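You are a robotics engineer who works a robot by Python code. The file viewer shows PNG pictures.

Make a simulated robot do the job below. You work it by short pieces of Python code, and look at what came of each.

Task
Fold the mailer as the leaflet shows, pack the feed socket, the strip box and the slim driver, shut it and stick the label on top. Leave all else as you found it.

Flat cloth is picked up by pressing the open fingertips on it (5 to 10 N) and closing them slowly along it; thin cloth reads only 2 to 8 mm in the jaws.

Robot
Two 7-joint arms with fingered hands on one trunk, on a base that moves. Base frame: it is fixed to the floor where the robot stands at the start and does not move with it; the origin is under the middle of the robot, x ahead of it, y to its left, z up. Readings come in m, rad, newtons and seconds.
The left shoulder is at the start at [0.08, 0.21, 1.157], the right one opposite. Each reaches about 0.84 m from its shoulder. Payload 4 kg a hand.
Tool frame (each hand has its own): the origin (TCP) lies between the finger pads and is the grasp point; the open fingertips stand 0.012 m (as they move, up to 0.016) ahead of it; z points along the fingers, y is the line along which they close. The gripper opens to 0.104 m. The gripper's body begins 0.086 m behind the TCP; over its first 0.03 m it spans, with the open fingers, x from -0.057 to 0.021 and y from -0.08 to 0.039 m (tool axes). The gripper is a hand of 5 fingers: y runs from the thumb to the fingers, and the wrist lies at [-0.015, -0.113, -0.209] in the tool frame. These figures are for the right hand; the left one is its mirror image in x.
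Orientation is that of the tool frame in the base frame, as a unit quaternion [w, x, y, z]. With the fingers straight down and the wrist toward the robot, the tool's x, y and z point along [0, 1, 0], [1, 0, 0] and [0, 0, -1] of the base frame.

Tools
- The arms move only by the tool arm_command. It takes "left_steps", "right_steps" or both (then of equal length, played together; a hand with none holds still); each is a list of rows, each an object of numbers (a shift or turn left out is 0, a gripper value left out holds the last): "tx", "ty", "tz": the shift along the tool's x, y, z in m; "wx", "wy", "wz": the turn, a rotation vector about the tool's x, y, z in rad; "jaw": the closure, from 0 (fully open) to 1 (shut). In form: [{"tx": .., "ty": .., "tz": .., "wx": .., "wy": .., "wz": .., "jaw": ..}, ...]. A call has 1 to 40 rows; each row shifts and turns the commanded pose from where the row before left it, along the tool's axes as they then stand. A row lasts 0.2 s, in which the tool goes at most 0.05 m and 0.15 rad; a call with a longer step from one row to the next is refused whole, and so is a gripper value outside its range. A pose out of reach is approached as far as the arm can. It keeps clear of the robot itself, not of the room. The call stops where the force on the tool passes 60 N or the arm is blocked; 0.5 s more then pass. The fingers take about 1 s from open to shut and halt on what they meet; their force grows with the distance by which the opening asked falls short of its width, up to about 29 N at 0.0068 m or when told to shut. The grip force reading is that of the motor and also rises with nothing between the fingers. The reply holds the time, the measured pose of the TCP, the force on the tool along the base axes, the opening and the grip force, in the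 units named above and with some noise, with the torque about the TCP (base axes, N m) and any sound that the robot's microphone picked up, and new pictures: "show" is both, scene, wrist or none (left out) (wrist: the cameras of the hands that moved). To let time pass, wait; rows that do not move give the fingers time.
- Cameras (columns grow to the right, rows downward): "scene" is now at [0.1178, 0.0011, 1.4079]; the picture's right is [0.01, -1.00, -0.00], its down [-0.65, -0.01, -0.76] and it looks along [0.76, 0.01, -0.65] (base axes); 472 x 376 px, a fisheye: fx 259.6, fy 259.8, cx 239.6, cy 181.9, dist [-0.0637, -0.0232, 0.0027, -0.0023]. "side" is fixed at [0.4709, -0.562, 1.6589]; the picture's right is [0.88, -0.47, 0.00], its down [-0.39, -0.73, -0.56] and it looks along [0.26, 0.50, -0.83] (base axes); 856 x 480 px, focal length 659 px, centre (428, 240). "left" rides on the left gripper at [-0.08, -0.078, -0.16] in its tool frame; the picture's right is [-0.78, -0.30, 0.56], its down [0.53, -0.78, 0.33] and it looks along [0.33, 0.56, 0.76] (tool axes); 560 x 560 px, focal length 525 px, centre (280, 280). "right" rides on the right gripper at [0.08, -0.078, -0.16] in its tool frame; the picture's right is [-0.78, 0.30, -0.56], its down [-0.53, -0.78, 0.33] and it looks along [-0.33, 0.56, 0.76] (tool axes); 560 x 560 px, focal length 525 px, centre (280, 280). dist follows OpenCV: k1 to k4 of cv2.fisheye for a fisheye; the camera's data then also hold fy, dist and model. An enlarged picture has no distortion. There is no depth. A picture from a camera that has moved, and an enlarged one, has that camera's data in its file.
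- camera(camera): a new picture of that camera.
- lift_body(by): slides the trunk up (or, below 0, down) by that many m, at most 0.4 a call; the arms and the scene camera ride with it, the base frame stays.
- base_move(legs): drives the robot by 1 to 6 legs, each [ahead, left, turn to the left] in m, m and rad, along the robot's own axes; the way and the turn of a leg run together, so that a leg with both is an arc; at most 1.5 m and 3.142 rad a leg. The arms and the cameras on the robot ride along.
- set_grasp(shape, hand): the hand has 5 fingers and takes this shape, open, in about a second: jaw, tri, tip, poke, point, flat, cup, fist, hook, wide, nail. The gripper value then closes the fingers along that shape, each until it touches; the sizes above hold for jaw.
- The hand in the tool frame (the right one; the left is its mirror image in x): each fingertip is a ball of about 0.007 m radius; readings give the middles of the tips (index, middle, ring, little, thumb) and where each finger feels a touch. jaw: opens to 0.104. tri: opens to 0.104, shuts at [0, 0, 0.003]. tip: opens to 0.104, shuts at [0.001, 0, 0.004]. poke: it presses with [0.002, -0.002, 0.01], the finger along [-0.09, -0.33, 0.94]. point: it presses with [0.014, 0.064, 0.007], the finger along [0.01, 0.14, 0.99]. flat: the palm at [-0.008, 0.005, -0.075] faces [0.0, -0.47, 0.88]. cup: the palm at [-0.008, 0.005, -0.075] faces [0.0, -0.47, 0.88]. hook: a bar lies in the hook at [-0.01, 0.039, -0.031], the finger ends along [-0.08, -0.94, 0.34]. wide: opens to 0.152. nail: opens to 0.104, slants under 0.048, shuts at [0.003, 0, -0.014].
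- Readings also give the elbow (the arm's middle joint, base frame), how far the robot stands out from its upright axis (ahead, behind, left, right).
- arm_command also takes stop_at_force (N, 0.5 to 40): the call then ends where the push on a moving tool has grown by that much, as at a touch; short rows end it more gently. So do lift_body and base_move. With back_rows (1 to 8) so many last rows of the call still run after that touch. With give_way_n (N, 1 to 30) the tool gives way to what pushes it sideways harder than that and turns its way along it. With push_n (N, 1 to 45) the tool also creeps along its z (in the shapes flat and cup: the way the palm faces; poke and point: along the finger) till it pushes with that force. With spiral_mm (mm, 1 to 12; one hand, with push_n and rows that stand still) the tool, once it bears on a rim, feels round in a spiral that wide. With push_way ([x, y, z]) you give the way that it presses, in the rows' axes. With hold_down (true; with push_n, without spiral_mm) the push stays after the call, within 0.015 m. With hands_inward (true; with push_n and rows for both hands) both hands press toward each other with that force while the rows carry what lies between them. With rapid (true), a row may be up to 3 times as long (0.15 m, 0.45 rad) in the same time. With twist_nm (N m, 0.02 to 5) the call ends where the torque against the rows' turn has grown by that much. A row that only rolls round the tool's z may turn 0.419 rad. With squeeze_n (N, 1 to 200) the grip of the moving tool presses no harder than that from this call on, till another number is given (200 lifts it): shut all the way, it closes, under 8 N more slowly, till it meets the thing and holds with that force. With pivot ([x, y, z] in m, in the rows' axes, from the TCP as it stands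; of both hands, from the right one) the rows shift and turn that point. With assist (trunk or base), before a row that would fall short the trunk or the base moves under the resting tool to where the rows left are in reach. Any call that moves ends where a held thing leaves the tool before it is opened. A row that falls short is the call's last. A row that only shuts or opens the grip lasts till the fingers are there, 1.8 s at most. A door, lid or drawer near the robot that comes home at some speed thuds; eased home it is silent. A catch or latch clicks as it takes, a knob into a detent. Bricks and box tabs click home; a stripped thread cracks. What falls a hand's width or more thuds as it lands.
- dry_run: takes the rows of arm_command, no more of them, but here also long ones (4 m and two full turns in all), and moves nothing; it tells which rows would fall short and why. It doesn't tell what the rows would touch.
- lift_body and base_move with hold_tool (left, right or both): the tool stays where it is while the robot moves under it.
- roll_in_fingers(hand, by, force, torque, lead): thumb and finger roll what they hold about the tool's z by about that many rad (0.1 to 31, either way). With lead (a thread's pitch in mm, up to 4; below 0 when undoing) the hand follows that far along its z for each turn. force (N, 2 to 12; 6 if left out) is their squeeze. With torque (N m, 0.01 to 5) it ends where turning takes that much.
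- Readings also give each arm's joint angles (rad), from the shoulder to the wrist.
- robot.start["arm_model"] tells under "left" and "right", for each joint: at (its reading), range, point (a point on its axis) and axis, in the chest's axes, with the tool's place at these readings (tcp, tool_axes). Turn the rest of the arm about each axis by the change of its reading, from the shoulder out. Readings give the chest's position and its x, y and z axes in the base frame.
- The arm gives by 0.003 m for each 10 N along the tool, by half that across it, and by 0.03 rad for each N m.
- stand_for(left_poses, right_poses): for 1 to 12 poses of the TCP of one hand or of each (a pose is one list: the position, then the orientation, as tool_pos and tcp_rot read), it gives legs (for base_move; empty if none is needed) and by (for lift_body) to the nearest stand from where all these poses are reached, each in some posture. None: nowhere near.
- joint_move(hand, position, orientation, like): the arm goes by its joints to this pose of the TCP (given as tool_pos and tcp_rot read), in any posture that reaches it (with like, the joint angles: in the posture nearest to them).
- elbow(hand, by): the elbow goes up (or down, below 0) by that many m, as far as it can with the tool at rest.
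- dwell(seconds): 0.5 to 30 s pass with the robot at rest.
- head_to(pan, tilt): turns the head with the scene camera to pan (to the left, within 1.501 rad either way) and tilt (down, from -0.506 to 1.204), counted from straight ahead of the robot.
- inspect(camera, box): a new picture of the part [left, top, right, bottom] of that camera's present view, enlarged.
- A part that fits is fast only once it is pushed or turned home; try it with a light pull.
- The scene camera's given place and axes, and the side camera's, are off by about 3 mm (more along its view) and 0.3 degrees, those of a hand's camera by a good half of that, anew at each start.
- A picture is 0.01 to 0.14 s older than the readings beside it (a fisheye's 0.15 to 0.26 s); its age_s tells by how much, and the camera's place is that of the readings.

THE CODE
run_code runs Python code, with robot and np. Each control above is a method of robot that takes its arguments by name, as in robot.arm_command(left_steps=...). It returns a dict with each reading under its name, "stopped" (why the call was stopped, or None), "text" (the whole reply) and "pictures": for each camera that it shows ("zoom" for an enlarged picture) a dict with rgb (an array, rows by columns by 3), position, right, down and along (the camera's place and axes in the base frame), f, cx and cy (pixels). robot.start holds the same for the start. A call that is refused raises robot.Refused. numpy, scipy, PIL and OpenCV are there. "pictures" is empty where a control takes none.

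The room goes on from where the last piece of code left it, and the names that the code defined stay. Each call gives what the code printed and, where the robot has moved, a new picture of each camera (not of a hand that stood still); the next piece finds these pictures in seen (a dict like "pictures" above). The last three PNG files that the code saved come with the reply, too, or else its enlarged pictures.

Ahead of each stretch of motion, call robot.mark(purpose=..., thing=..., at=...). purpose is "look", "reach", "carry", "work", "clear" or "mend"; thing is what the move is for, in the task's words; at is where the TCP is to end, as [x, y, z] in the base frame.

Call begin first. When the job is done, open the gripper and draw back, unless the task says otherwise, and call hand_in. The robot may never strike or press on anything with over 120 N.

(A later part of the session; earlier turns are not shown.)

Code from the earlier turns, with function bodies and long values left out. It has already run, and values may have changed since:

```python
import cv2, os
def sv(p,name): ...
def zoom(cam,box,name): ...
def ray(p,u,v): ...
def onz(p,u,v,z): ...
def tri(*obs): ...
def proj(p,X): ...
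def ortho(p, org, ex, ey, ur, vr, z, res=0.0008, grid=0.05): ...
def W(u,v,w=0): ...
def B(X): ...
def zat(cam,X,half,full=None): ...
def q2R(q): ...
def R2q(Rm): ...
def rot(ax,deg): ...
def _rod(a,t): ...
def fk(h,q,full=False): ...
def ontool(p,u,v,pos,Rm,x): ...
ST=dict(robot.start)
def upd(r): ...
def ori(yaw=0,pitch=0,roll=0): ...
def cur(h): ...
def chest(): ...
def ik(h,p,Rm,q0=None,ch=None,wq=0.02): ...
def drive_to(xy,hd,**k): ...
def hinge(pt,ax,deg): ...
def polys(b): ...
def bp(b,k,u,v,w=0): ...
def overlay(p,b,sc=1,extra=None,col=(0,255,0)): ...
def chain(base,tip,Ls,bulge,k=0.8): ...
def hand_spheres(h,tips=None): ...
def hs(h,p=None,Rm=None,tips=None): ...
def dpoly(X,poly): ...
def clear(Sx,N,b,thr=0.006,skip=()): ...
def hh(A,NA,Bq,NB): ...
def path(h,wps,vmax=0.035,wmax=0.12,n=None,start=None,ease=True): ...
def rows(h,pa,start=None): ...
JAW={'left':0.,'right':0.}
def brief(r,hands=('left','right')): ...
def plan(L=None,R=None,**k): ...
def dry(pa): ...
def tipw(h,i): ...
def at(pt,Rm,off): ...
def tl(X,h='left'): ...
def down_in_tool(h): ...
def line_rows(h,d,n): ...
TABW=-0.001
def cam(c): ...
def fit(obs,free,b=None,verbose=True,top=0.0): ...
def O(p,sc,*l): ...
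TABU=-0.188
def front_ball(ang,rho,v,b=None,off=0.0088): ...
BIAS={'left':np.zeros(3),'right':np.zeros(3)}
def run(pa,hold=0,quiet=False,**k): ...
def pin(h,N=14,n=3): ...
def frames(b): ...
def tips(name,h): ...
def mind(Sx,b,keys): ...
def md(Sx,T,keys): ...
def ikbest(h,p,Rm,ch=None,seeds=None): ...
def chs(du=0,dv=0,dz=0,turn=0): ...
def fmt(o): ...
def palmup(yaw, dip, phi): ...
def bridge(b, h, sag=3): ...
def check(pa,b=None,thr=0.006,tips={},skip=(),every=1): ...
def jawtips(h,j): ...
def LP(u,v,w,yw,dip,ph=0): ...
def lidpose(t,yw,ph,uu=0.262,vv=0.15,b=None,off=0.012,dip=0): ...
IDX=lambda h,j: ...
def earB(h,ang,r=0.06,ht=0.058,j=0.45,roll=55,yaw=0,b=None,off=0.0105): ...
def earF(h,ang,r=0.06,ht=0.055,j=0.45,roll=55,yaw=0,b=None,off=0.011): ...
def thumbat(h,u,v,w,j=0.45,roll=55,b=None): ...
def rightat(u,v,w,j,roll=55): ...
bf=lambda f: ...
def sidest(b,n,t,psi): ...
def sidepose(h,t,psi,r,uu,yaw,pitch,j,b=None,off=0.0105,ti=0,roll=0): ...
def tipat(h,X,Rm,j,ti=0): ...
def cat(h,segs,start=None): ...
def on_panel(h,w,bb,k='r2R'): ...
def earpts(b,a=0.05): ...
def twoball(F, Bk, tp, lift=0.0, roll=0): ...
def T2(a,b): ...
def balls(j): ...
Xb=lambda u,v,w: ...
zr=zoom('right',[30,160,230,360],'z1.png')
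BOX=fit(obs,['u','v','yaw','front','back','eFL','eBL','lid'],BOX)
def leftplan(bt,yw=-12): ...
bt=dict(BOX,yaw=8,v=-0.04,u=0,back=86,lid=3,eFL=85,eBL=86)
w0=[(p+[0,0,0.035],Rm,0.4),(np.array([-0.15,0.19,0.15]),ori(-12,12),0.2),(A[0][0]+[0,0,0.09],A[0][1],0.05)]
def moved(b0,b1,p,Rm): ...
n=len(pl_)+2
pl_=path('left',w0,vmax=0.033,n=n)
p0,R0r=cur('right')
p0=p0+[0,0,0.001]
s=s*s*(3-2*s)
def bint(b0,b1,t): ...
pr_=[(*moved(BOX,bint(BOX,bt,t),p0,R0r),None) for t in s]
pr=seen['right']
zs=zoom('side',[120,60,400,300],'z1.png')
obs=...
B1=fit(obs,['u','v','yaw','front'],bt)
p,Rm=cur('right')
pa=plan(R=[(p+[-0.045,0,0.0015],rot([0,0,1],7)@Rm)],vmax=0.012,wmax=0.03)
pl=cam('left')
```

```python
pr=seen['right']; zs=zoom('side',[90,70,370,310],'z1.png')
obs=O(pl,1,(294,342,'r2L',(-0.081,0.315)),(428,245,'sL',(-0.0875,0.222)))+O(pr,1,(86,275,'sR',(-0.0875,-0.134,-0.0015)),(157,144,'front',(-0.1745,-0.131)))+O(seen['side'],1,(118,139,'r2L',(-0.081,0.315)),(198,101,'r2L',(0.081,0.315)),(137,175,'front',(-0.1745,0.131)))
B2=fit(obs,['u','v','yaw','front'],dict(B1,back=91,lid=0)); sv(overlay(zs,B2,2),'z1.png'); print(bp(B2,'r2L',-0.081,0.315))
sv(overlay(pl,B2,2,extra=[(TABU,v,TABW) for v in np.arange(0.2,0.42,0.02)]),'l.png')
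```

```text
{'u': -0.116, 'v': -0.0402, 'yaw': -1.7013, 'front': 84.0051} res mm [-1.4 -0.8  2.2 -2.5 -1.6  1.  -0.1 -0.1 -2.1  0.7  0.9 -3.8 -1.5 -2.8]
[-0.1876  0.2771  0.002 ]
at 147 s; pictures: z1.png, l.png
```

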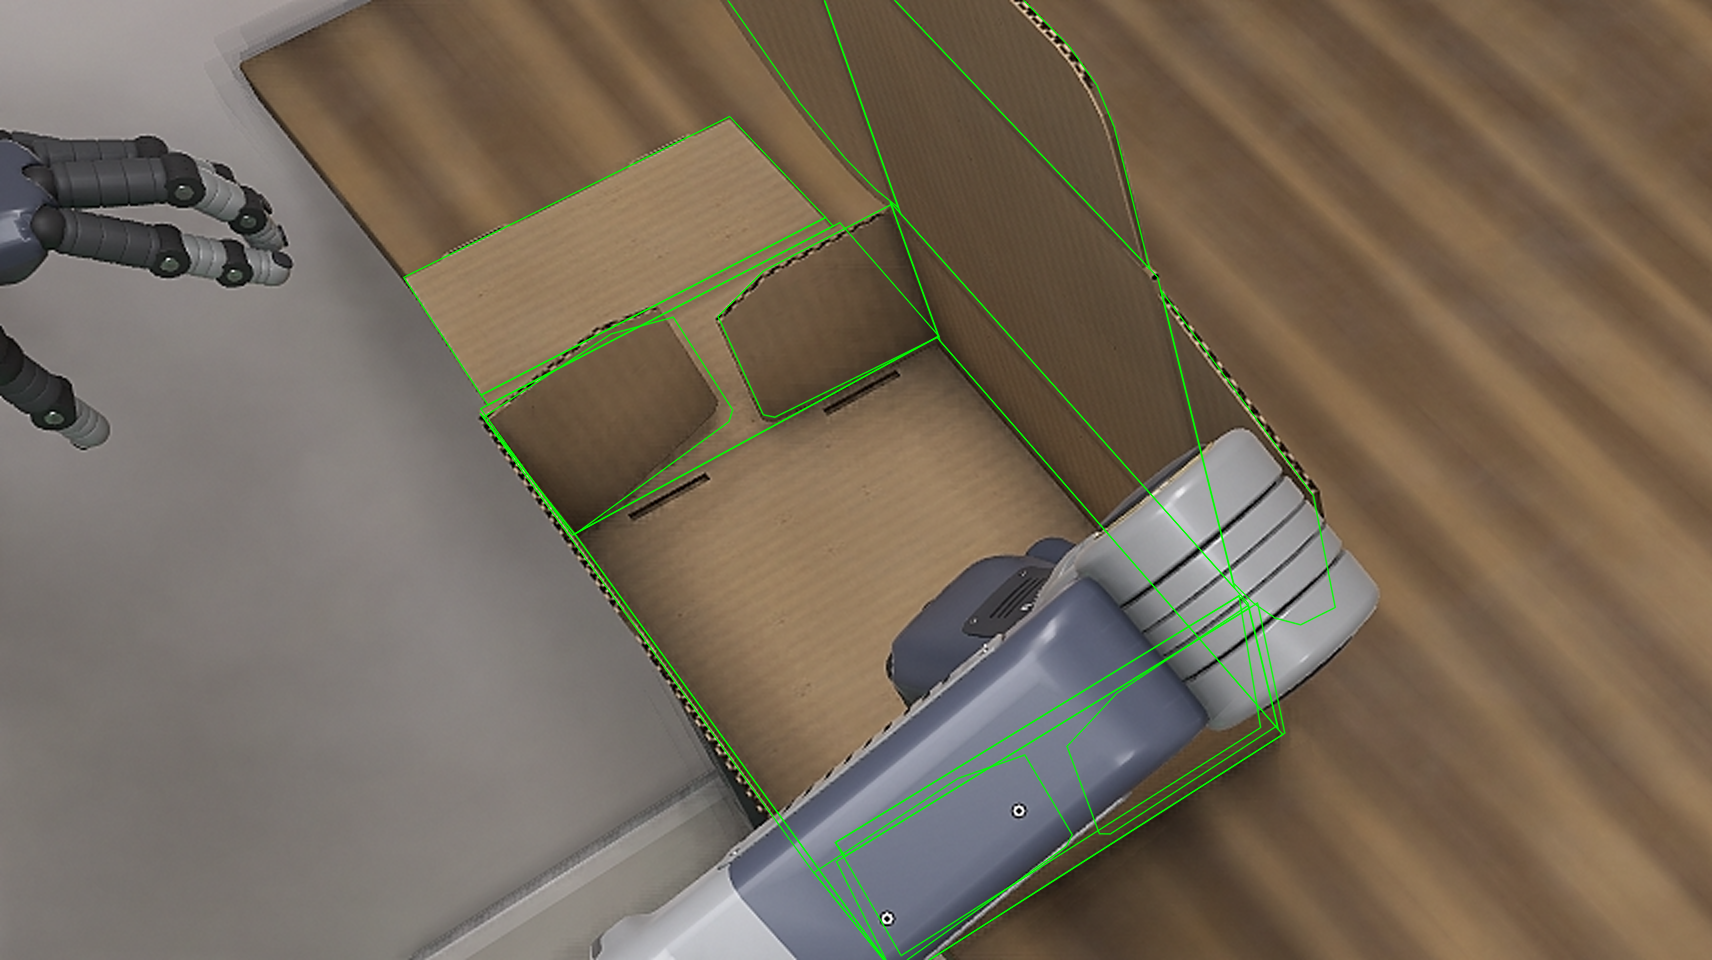

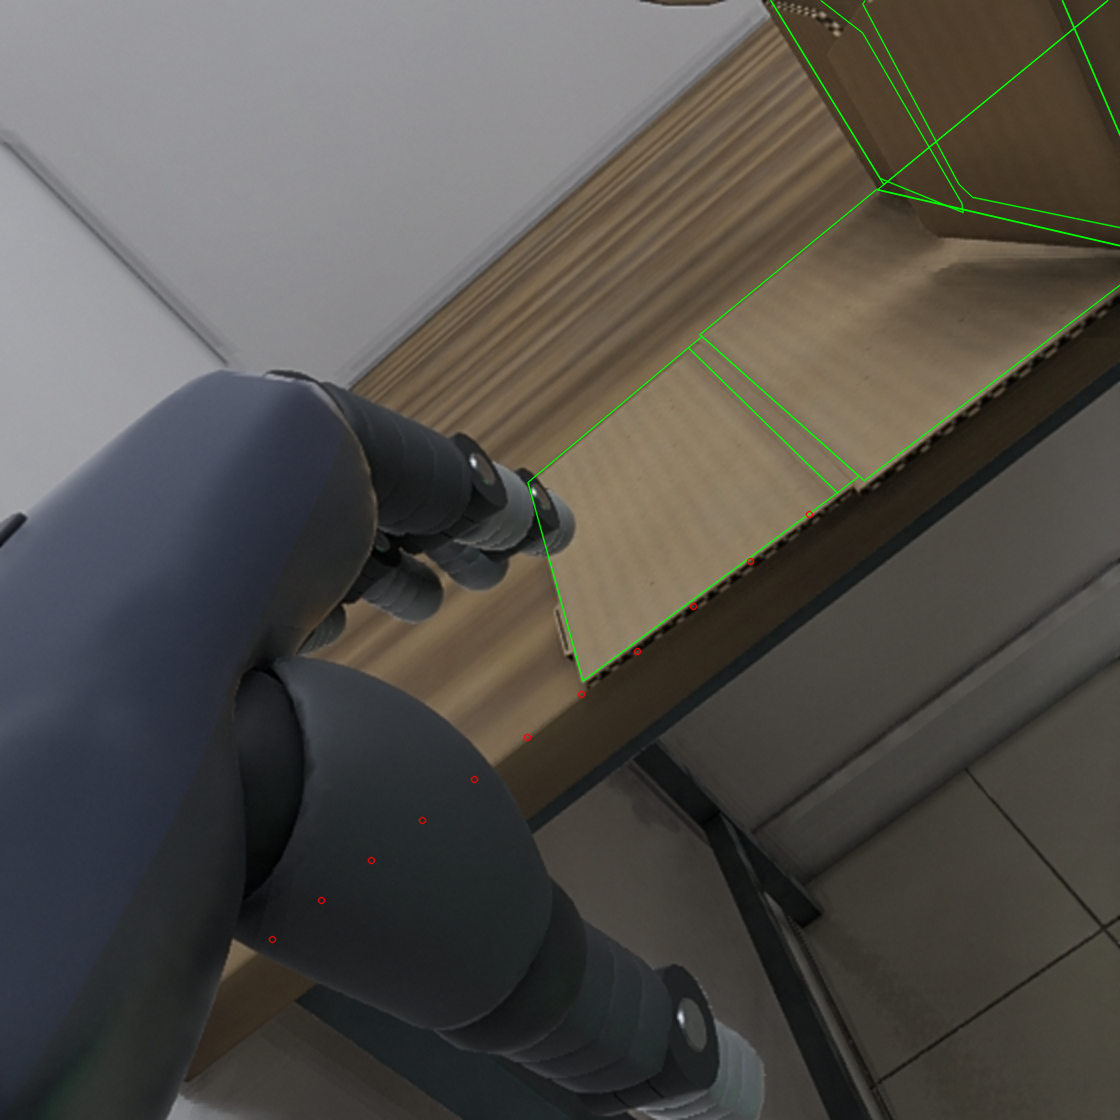

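```python
p,Rm=cur('right'); RL=ori(-10,30)
A0=tipat('left',[-0.240,0.262,0.0],RL,0.05)
pa=plan(L=[A0],R=[(p+[-0.037,0,0.0005],Rm)],vmax=0.012); dry(pa)
robot.mark(purpose='carry',thing='mailer, so that its left flap overhangs',at=W(*pa['right'][-1][0]).tolist())
r=run(pa)
robot.mark(purpose='clear',thing='right side wall of the mailer',at=ST['right_tool_pos'])
r=upd(robot.arm_command(right_steps=[dict(jaw=0.62)])); JAW['right']=0.62; brief(r,['right'])
zc=zoom('scene',[270,250,330,310],'z2.png')
```

```text
dry: every row is in reach
left fingertips at the last pose, as now bent (base frame): [[0.307, 0.39, 0.78], [0.307, 0.408, 0.781], [0.305, 0.424, 0.785], [0.292, 0.438, 0.797], [0.209, 0.392, 0.726]]
right fingertips at the last pose, as now bent (base frame): [[0.464, -0.008, 0.827], [0.477, -0.004, 0.829], [0.492, 0.002, 0.832], [0.504, 0.011, 0.843], [0.474, -0.024, 0.829]]
t=148.7 stopped: None
  left [-0.2905  0.2767 -0.023 ] F [-2.1 -0.3  2.5] w 0.097 g 0.0 q [ 0.26 -0.67  0.41  1.78  1.69 -0.8  -1.78]
  right [-0.171  -0.1702  0.0498] F [2.2 1.2 6.5] w 0.0101 g 28.5 q [ 0.39  0.48 -0.33  1.42  0.84 -2.   -1.64]
   | left_touch: [[-0.0067, 0.0544, 0.0091], [0.0078, 0.06, 0.0106], -, -, -]
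   | right_touch: [[0.0029, 0.0083, 0.0034], [-0.0095, 0.005, 0.0022], [-0.0247, 0.0015, -0.0015], -, [-0.0007, -0.0021, -0.0003]]
   | left joints allow a turn about the tool's z of: [4.363, 0.0]
   | right joints allow a turn about the tool's z of: [3.142, -2.094]
t=151.3 stopped: None
  right [-0.1712 -0.1713  0.0507] F [ 0.5  1.2 -1.4] w 0.0377 g 0.0 q [ 0.39  0.48 -0.33  1.42  0.84 -2.01 -1.64]
   | left_mean force: [-0.01, -0.29, 1.8]
   | left_touch: [[-0.005, 0.0543, 0.0092], -, -, -, -]
   | right_mean force: [-0.31, 0.65, 0.62]
   | right_touch: [[0.0071, 0.0215, 0.0062], -, -, -, -]
   | right joints allow a turn about the tool's z of: [3.142, -2.094]
at 151 s; pictures: scene, right, left, side, z2.png
```

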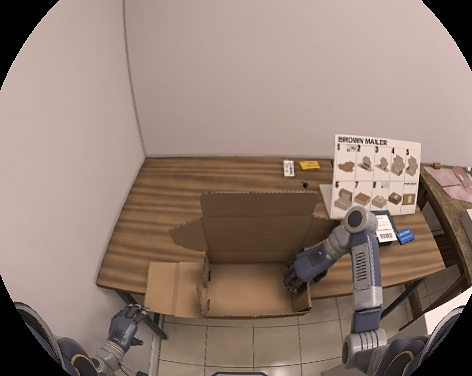

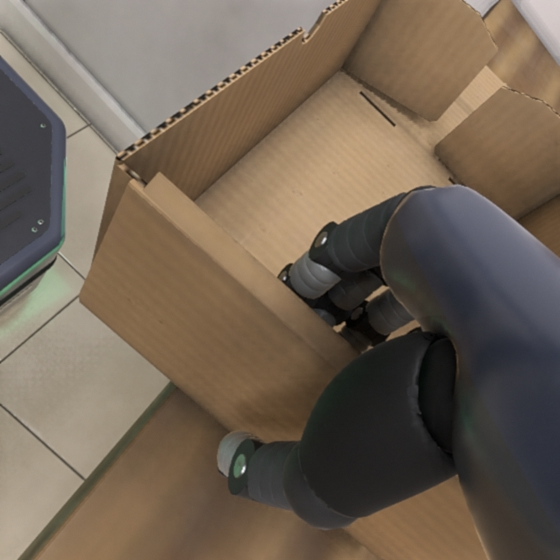

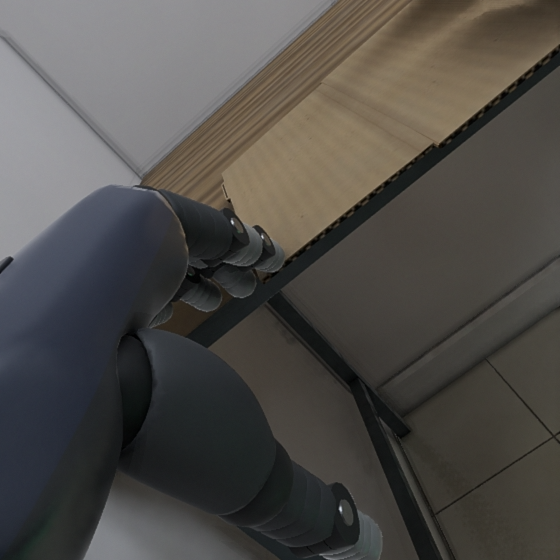

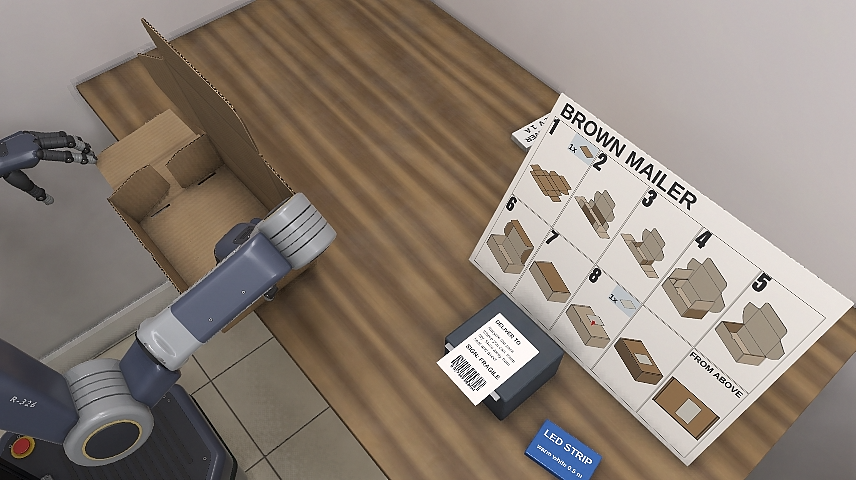

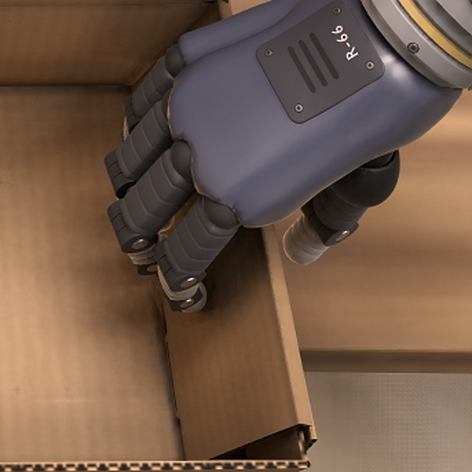

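```python
p,Rm=cur('left'); pa=plan(L=[(p+[-0.022,0,0.008],Rm)],vmax=0.008)
robot.mark(purpose='mend',thing='left flap of the mailer',at=W(*pa['left'][-1][0]).tolist())
r=run(pa)
bq=dict(BOX,sR=90,r1R=80,r2R=95)
obs=O(zr,1,(272,143,'sR',(-0.0875,-0.222,0)),(313,166,'r1R',(-0.084,-0.222,-0.0015)),(350,111,'r1R',(-0.084,-0.229,-0.0015)),(63,425,'sR',(-0.0875,-0.134,-0.0015)),(203,84,'front',(-0.1745,-0.131,0)))
bq=fit(obs,['u','v','sR','r1R','front'],bq); sv(overlay(zr,bq,2),'z1.png')
```

```text
t=152.5 stopped: None
  left [-0.313   0.2765 -0.0163] F [-0.5  0.3  0.4] w 0.0972 g 0.1 q [ 0.25 -0.75  0.44  1.81  1.74 -0.82 -1.81]
   | right_touch: [[0.0077, 0.0211, 0.0058], -, -, -, -]
   | left joints allow a turn about the tool's z of: [4.538, 0.0]
{'u': -0.0582, 'v': -0.0205, 'sR': 90.056, 'r1R': 82.1234, 'front': 83.7311} res mm [ 0.4  0.5  0.  -0.1 -0.1 -0.2 -0.8  0.6  0.5 -0.9]
at 153 s; pictures: scene, left, side, z1.png
```

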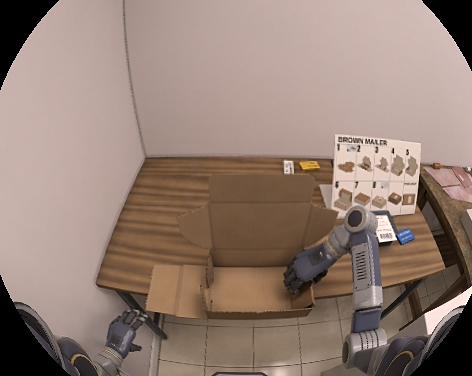

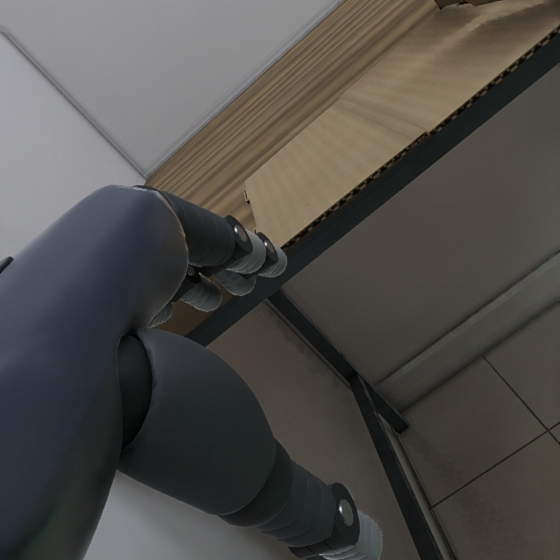

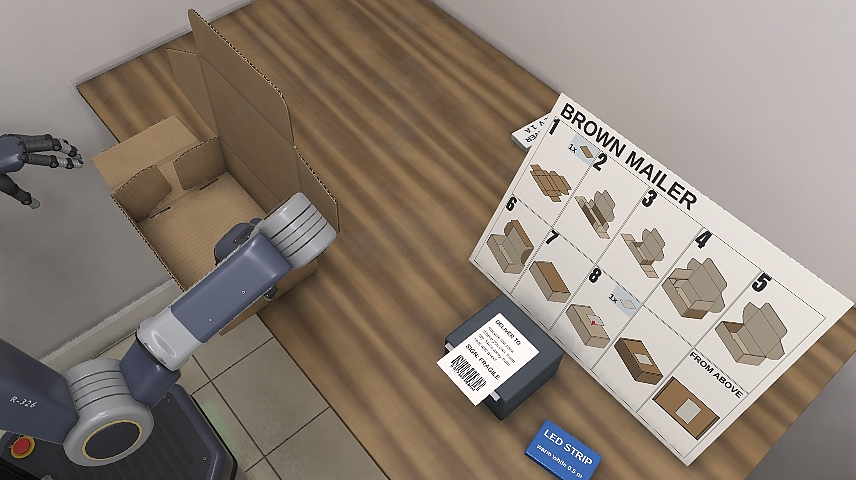

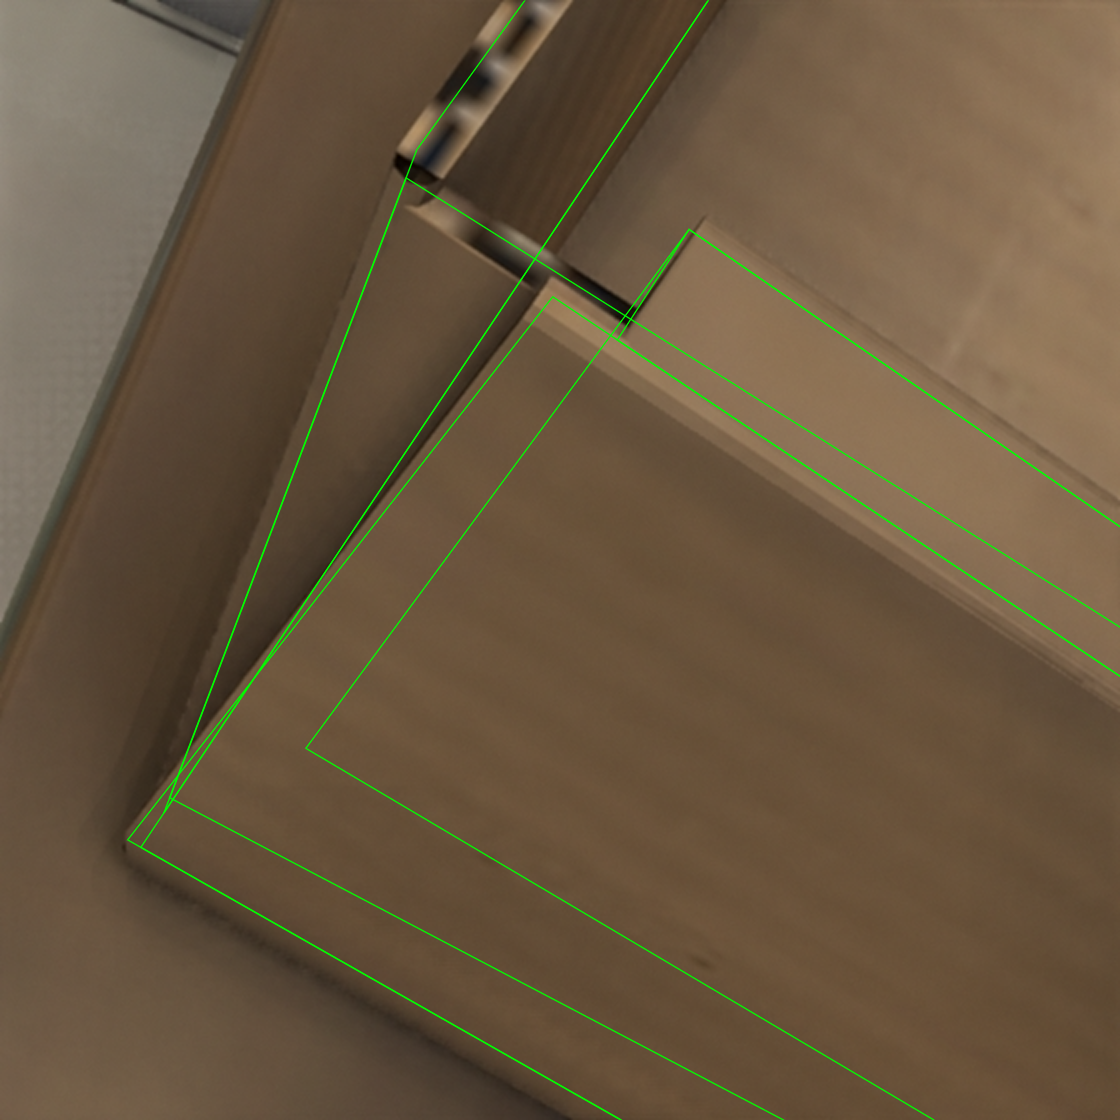

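```python
pl=seen['left']; pr=cam('right'); zs=zoom('side',[70,80,370,350],'z1.png')
b0=dict(B2,u=-0.155,yaw=2,back=86,lid=3,r1R=70,r2R=90)
sv(overlay(zs,b0,2),'z1.png'); sv(overlay(pr,b0,2),'r.png')
```

```text
at 153 s; pictures: z1.png, r.png
```

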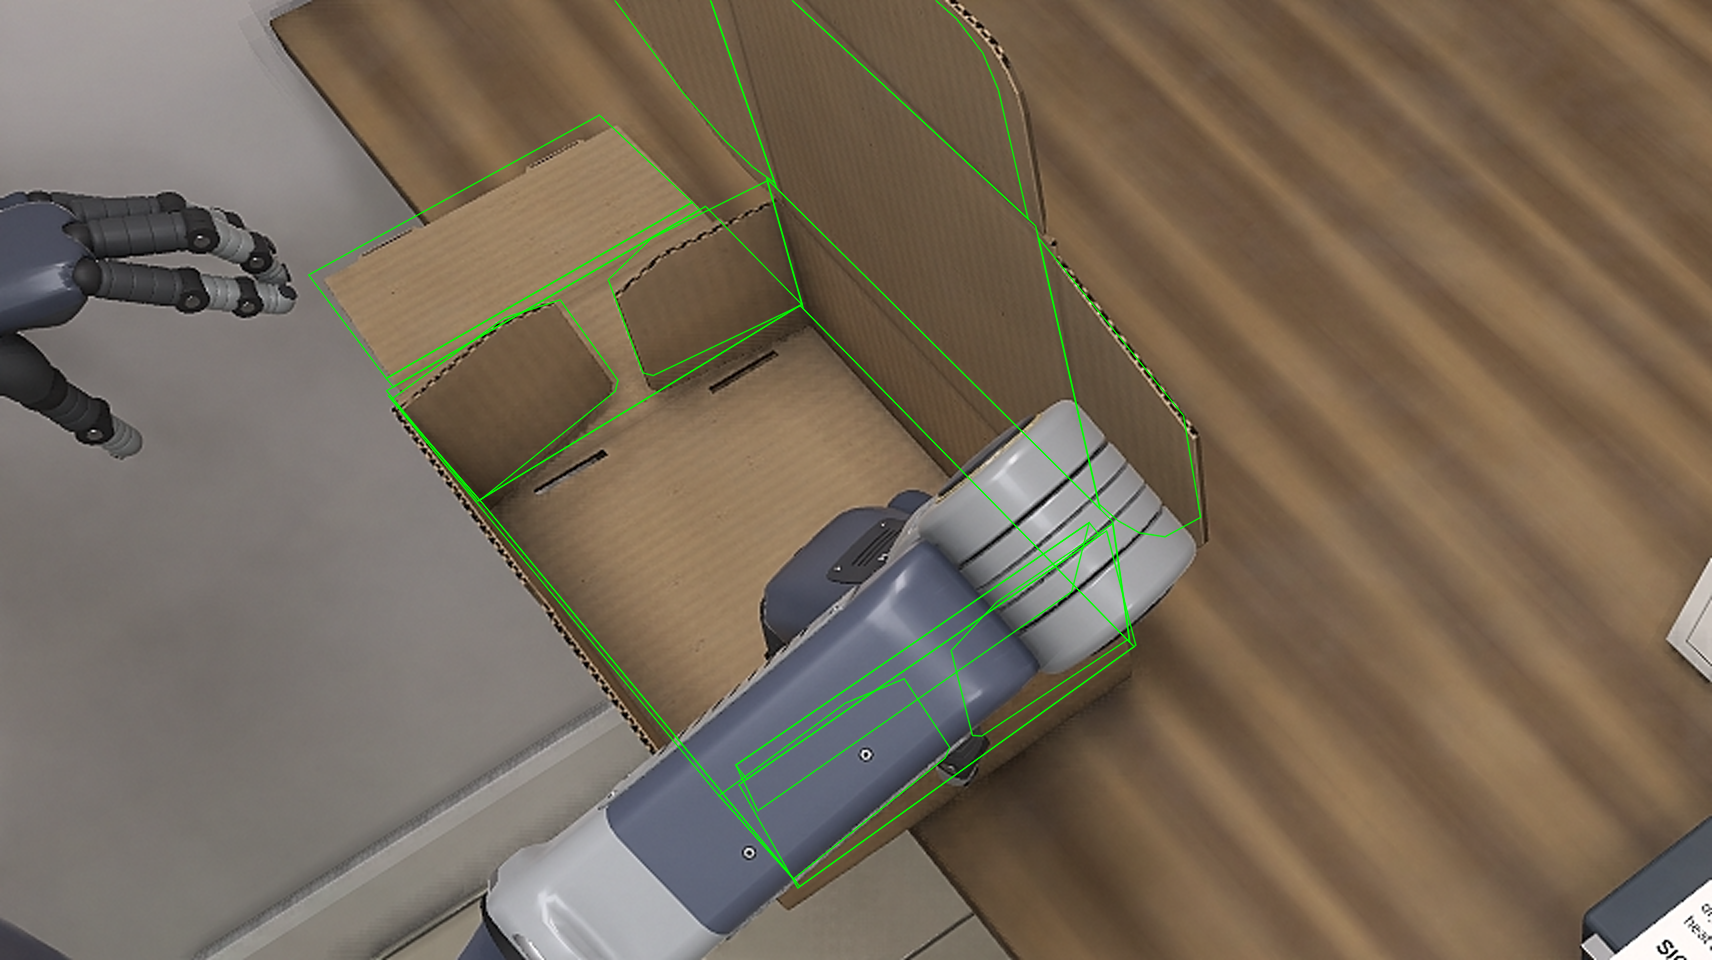

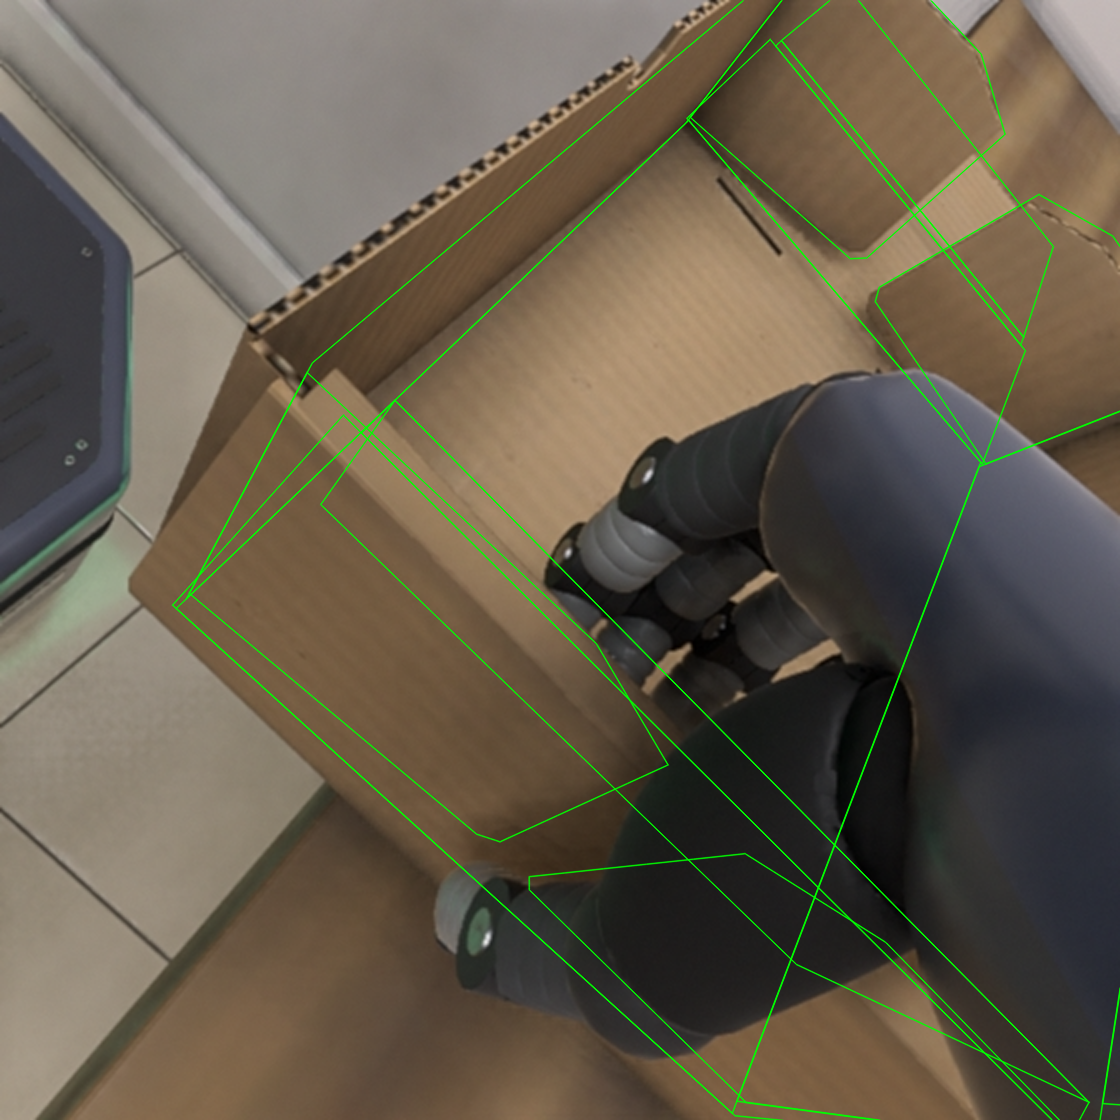

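```python
obs=O(zs,2,(324,283,'r2L',(-0.081,0.315,0.0015)),(616,126,'r2L',(0.081,0.315,0.0015)),(395,410,'front',(-0.1745,0.131)),(790,909,'sR',(-0.0875,-0.134,-0.0015)),(1131,677,'sR',(0.0875,-0.134,-0.0015)),(616,297,'eBL',(0.157,0.213)),(552,303,'eFL',(-0.157,0.213)),(773,203,'back',(0.1735,0.131)),(1196,433,'dustR',(0.309,-0.2015)))+O(pr,2,(130,588,'sR',(-0.0875,-0.134,-0.0015)),(253,327,'front',(-0.1745,-0.131)),(276,381,'sR',(-0.0875,-0.222)))
BOX=fit(obs,['u','v','yaw','front','back','eFL','eBL','lid','sR'],b0); print(bp(BOX,'r2L',-0.081,0.315))
T=frames(BOX)['base']; inb=lambda X:((X-T[:3,3])@T[:3,:3]).round(4)
print([inb(tipw('right',i)).tolist() for i in (0,1,2,3,4)], inb(cur('right')[0]))
def wallgrip(h,u,w,pitch,j,dv=0.0,b=None):
    b=b or BOX; s=1 if h=='left' else -1
    return (bp(b,'base',u,s*(0.1325+dv),w),ori(b['yaw']-s*90,pitch),j)
bb=dict(BOX,sR=90,r1R=85,r2R=95)
for w,pt in [(0.03,5),(0.024,5),(0.018,5),(0.024,12),(0.018,0)]:
    g=wallgrip('right',0.004,w,pt,0.9); Sx,N=hs('right',g[0],g[1],jawtips('right',0.92)); print(w,pt,clear(Sx,N,bb,0.008),fmt(ik('right',g[0],g[1])))
```

```text
{'u': -0.1601, 'v': -0.0488, 'yaw': 0.4071, 'front': 84.1823, 'back': 87.379, 'eFL': 77.9776, 'eBL': 86.7185, 'lid': -3.1061, 'sR': 91.2866} res mm [-2.4 -3.6 -0.7 -2.8 -1.5 -2.  -0.6  2.   2.2 -0.9 -1.   0.8  0.6 -0.9 -0.3 -3.6  1.   1.8 -4.   2.1 -2.   1.5  0.3  0.3]
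[-0.2434  0.2657  0.002 ]
[[-0.0246, -0.099, 0.044], [-0.0094, -0.094, 0.0451], [0.0069, -0.0896, 0.0492], [0.0215, -0.0835, 0.0605], [-0.0046, -0.1487, 0.0458]] [-0.0121 -0.1224  0.0489]
0.03 5 ['eFR/idx3:4', 'eBR/mid3:3', 'sR/th3:3', 'r1R/lit1:7', 'r2R/idx3:-1'] [ 0.44  0.43 -0.25  1.38  0.86 -1.86 -1.56] e=0.000/0.00 el=[-0.42 -0.26  0.14]
0.024 5 ['eFR/idx3:4', 'eBR/mid3:3', 'sR/th3:3', 'r1R/lit1:5', 'r2R/idx3:-1'] [ 0.44  0.42 -0.25  1.37  0.86 -1.85 -1.57] e=0.000/0.00 el=[-0.42 -0.26  0.14]
0.018 5 ['base/mid3:8', 'eFR/idx3:4', 'eBR/mid3:3', 'sR/th3:3', 'r1R/lit1:2', 'r2R/idx3:-1'] [ 0.44  0.42 -0.26  1.35  0.85 -1.84 -1.59] e=0.000/0.00 el=[-0.43 -0.26  0.14]
0.024 12 ['eFR/idx3:4', 'eBR/lit3:2', 'sR/th3:2', 'r1R/lit1:-2', 'r2R/lit1:-2'] [ 0.46  0.43 -0.21  1.3   0.95 -1.86 -1.63] e=0.000/0.00 el=[-0.42 -0.26  0.14]
0.018 0 ['base/mid3:7', 'eFR/idx3:3', 'eBR/mid3:3', 'sR/th3:3', 'r1R/palm:3', 'r2R/mid3:-1'] [ 0.42  0.42 -0.29  1.4   0.78 -1.83 -1.54] e=0.000/0.00 el=[-0.43 -0.26  0.14]
at 153 s; pictures: none, as the robot has not moved
```

```python
g1=wallgrip('right',0.004,0.036,7,0.70,dv=-0.004); g2=wallgrip('right',0.006,0.027,8,0.8,dv=-0.001)
pa=plan(R=[g1,g2],vmax=0.008,wmax=0.06); print(len(pa['right']))
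robot.mark(purpose='mend',thing='tabs of the right side wall',at=W(*g2[0]).tolist())
r=run(pa)
r=upd(robot.arm_command(right_steps=[dict(jaw=1.0)],squeeze_n=200)); JAW['right']=1.0; brief(r,['right'])
r=upd(robot.arm_command(right_steps=[{}]*3,push_n=28,push_way=down_in_tool('right'))); brief(r,['right']); print(ST['right_fingertips'])
zr=zoom('right',[0,60,280,340],'z1.png')
```

```text
8
t=154.6 stopped: None
  right [-0.1544 -0.1793  0.0321] F [-3.2  3.2 11.6] w 0.02 g 9.1 q [ 0.44  0.42 -0.23  1.35  0.9  -1.87 -1.6 ]
   | right_touch: [[0.0049, 0.0097, 0.002], [-0.0106, 0.01, 0.0016], [-0.0282, 0.0106, 0.0007], [-0.0495, 0.0189, -0.0566], [0.0016, 0.001, -0.0015]]
   | right joints allow a turn about the tool's z of: [3.142, -2.094]
t=155.3 stopped: None
  right [-0.1553 -0.1809  0.0282] F [-0.1  1.3  5. ] w 0.015 g 28.6 q [ 0.44  0.42 -0.23  1.35  0.9  -1.86 -1.6 ]
   | left_mean force: [0.18, 0.0, 0.36]
   | right_mean force: [-0.75, 1.45, 4.42]
   | right_touch: [[0.0064, 0.0075, 0.0015], [-0.0113, 0.0085, 0.0014], [-0.0284, 0.0087, -0.001], [-0.0495, 0.0167, -0.0596], [-0.0003, -0.001, 0.0002]]
   | right joints allow a turn about the tool's z of: [3.142, -2.094]
t=156.3 stopped: None
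  right [-0.1539 -0.1803  0.0268] F [ 0.4 -2.  25.7] w 0.0136 g 29.3 q [ 0.44  0.42 -0.23  1.33  0.9  -1.85 -1.62]
   | left_mean force: [0.18, -0.08, 0.02]
   | right_mean force: [-0.26, -0.83, 18.33]
   | right_touch: [[0.0097, 0.007, 0.0032], [-0.0105, 0.008, 0.0007], [-0.0283, 0.0081, -0.0021], [-0.0421, 0.01, -0.013], [0.0006, -0.0016, 0.0002]]
   | right joints allow a turn about the tool's z of: [3.142, -2.094]
[[0.01, 0.0106, 0.0022], [-0.0109, 0.0118, 0.002], [-0.0281, 0.0125, 0.0005], [-0.0412, 0.013, -0.012], [-0.0003, -0.0062, 0.0001]]
at 156 s; pictures: scene, right, side, z1.png
```

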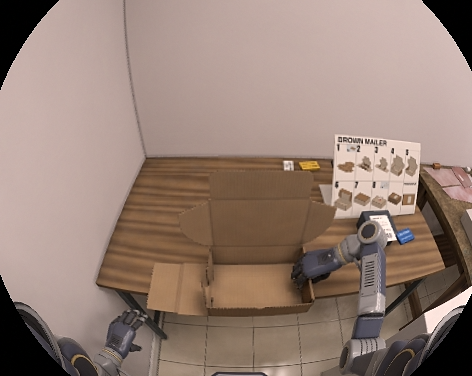

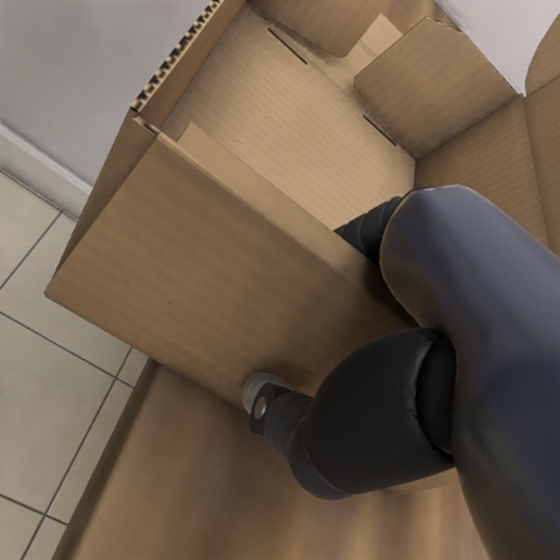

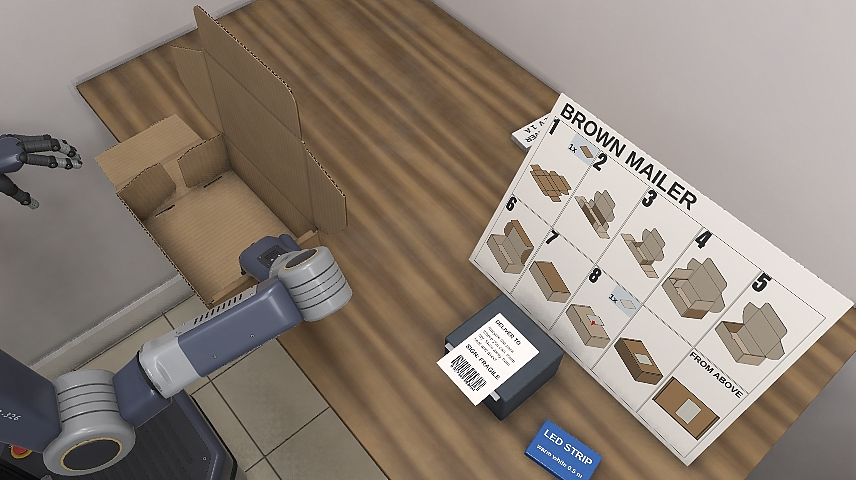

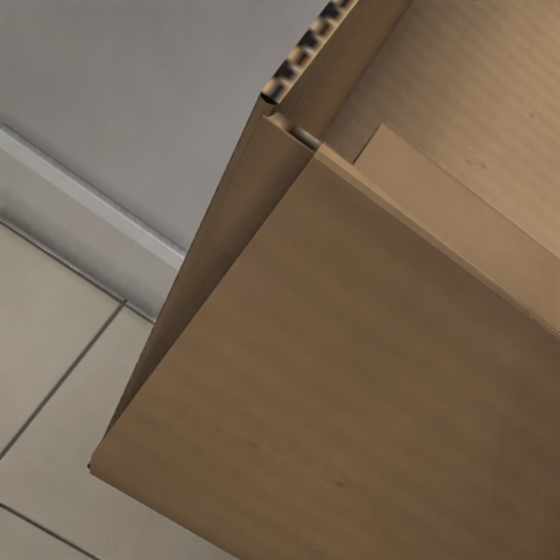

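```python
obs=O(zr,1,(322,143,'sR',(-0.0875,-0.222,0)),(382,123,'r1R',(-0.084,-0.229,-0.0015)),(90,468,'sR',(-0.0875,-0.134,-0.0015)),(266,97,'front',(-0.1745,-0.131,0)))
bq=fit(obs,['u','v','sR','r1R','front'],dict(BOX,r1R=85,r2R=95)); sv(overlay(zr,bq,2),'z1.png')
zc=zoom('scene',[275,265,325,320],'z2.png'); sv(cv2.resize(zc['rgb'],None,fx=2,fy=2,interpolation=cv2.INTER_CUBIC),'z2.png')
zs=zoom('side',[190,210,350,330],'z3.png')
```

```text
{'u': -0.1466, 'v': -0.0478, 'sR': 90.656, 'r1R': 79.2589, 'front': 83.7072} res mm [ 0.6  0.4 -0.1 -0.1 -0.7  0.1  0.4 -0.6]
at 156 s; pictures: z1.png, z2.png, z3.png
```

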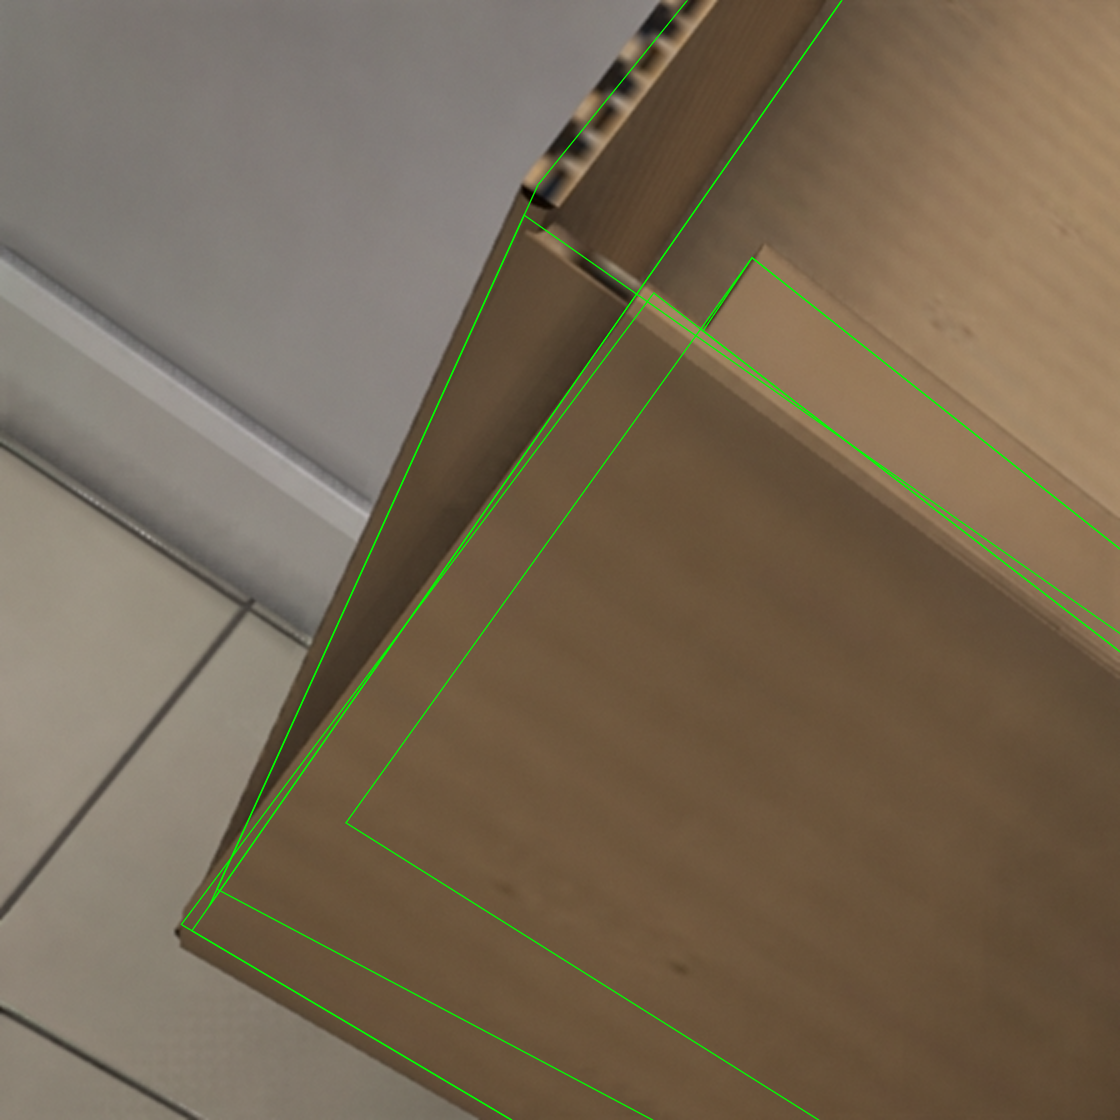

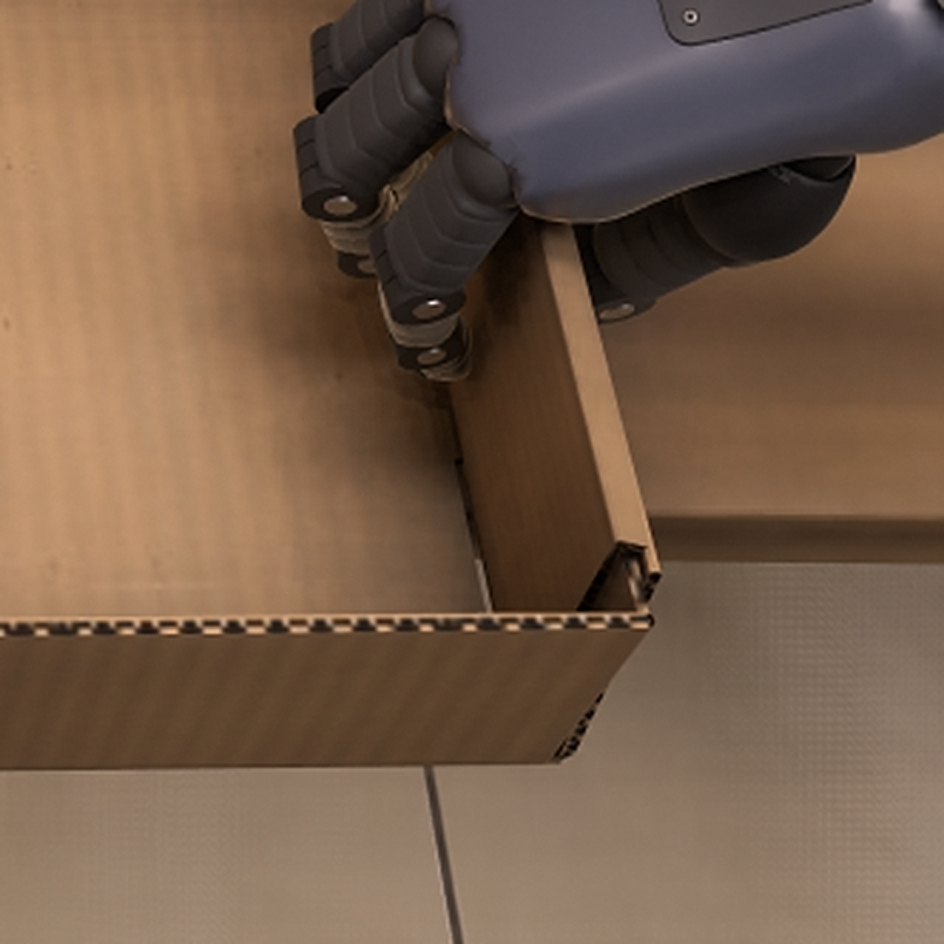

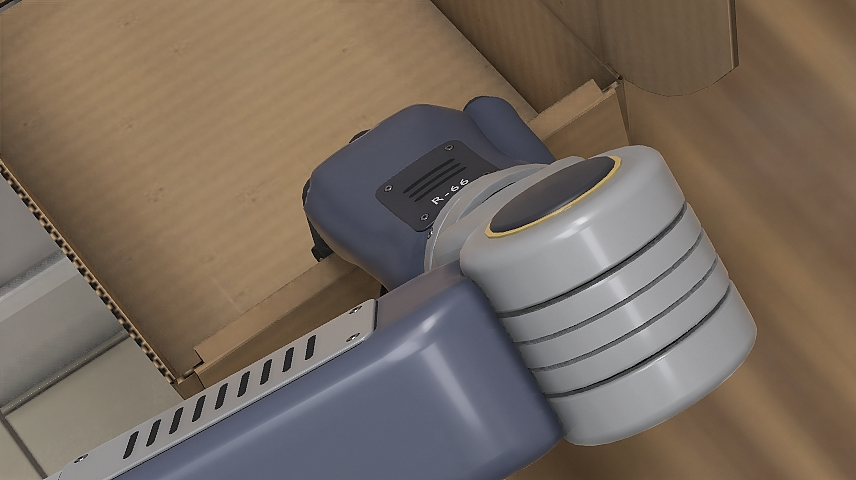

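```python
r=upd(robot.arm_command(right_steps=[dict(jaw=1.0),{},{},{},{}],squeeze_n=10,push_n=42,push_way=down_in_tool('right'))); brief(r,['right']); print(ST['right_fingertips'])
zr=zoom('right',[0,40,280,320],'z1.png'); zc=zoom('scene',[275,265,325,320],'z2.png'); sv(cv2.resize(zc['rgb'],None,fx=2,fy=2,interpolation=cv2.INTER_CUBIC),'z2.png')
```

```text
t=157.8 stopped: None
  right [-0.1542 -0.1803  0.0149] F [-0.5  1.3 35.5] w 0.0126 g 10.4 q [ 0.44  0.41 -0.23  1.31  0.89 -1.82 -1.65]
   | left_mean force: [0.22, -0.06, -0.03]
   | right_mean force: [-0.42, -0.37, 29.59]
   | right_touch: [[0.0065, 0.0064, 0.0026], [-0.0111, 0.0072, 0.0032], [-0.0273, 0.0077, -0.0018], [-0.0479, 0.0142, -0.0735], [0.0001, -0.0033, 0.0023]]
   | right joints allow a turn about the tool's z of: [3.316, -1.92]
   | heard: click, click
[[0.0064, 0.0108, 0.0036], [-0.0106, 0.0115, 0.0023], [-0.0273, 0.0129, 0.0003], [-0.0429, 0.014, -0.0121], [-0.0002, -0.0084, 0.0012]]
at 158 s; pictures: scene, right, side, z1.png, z2.png
```

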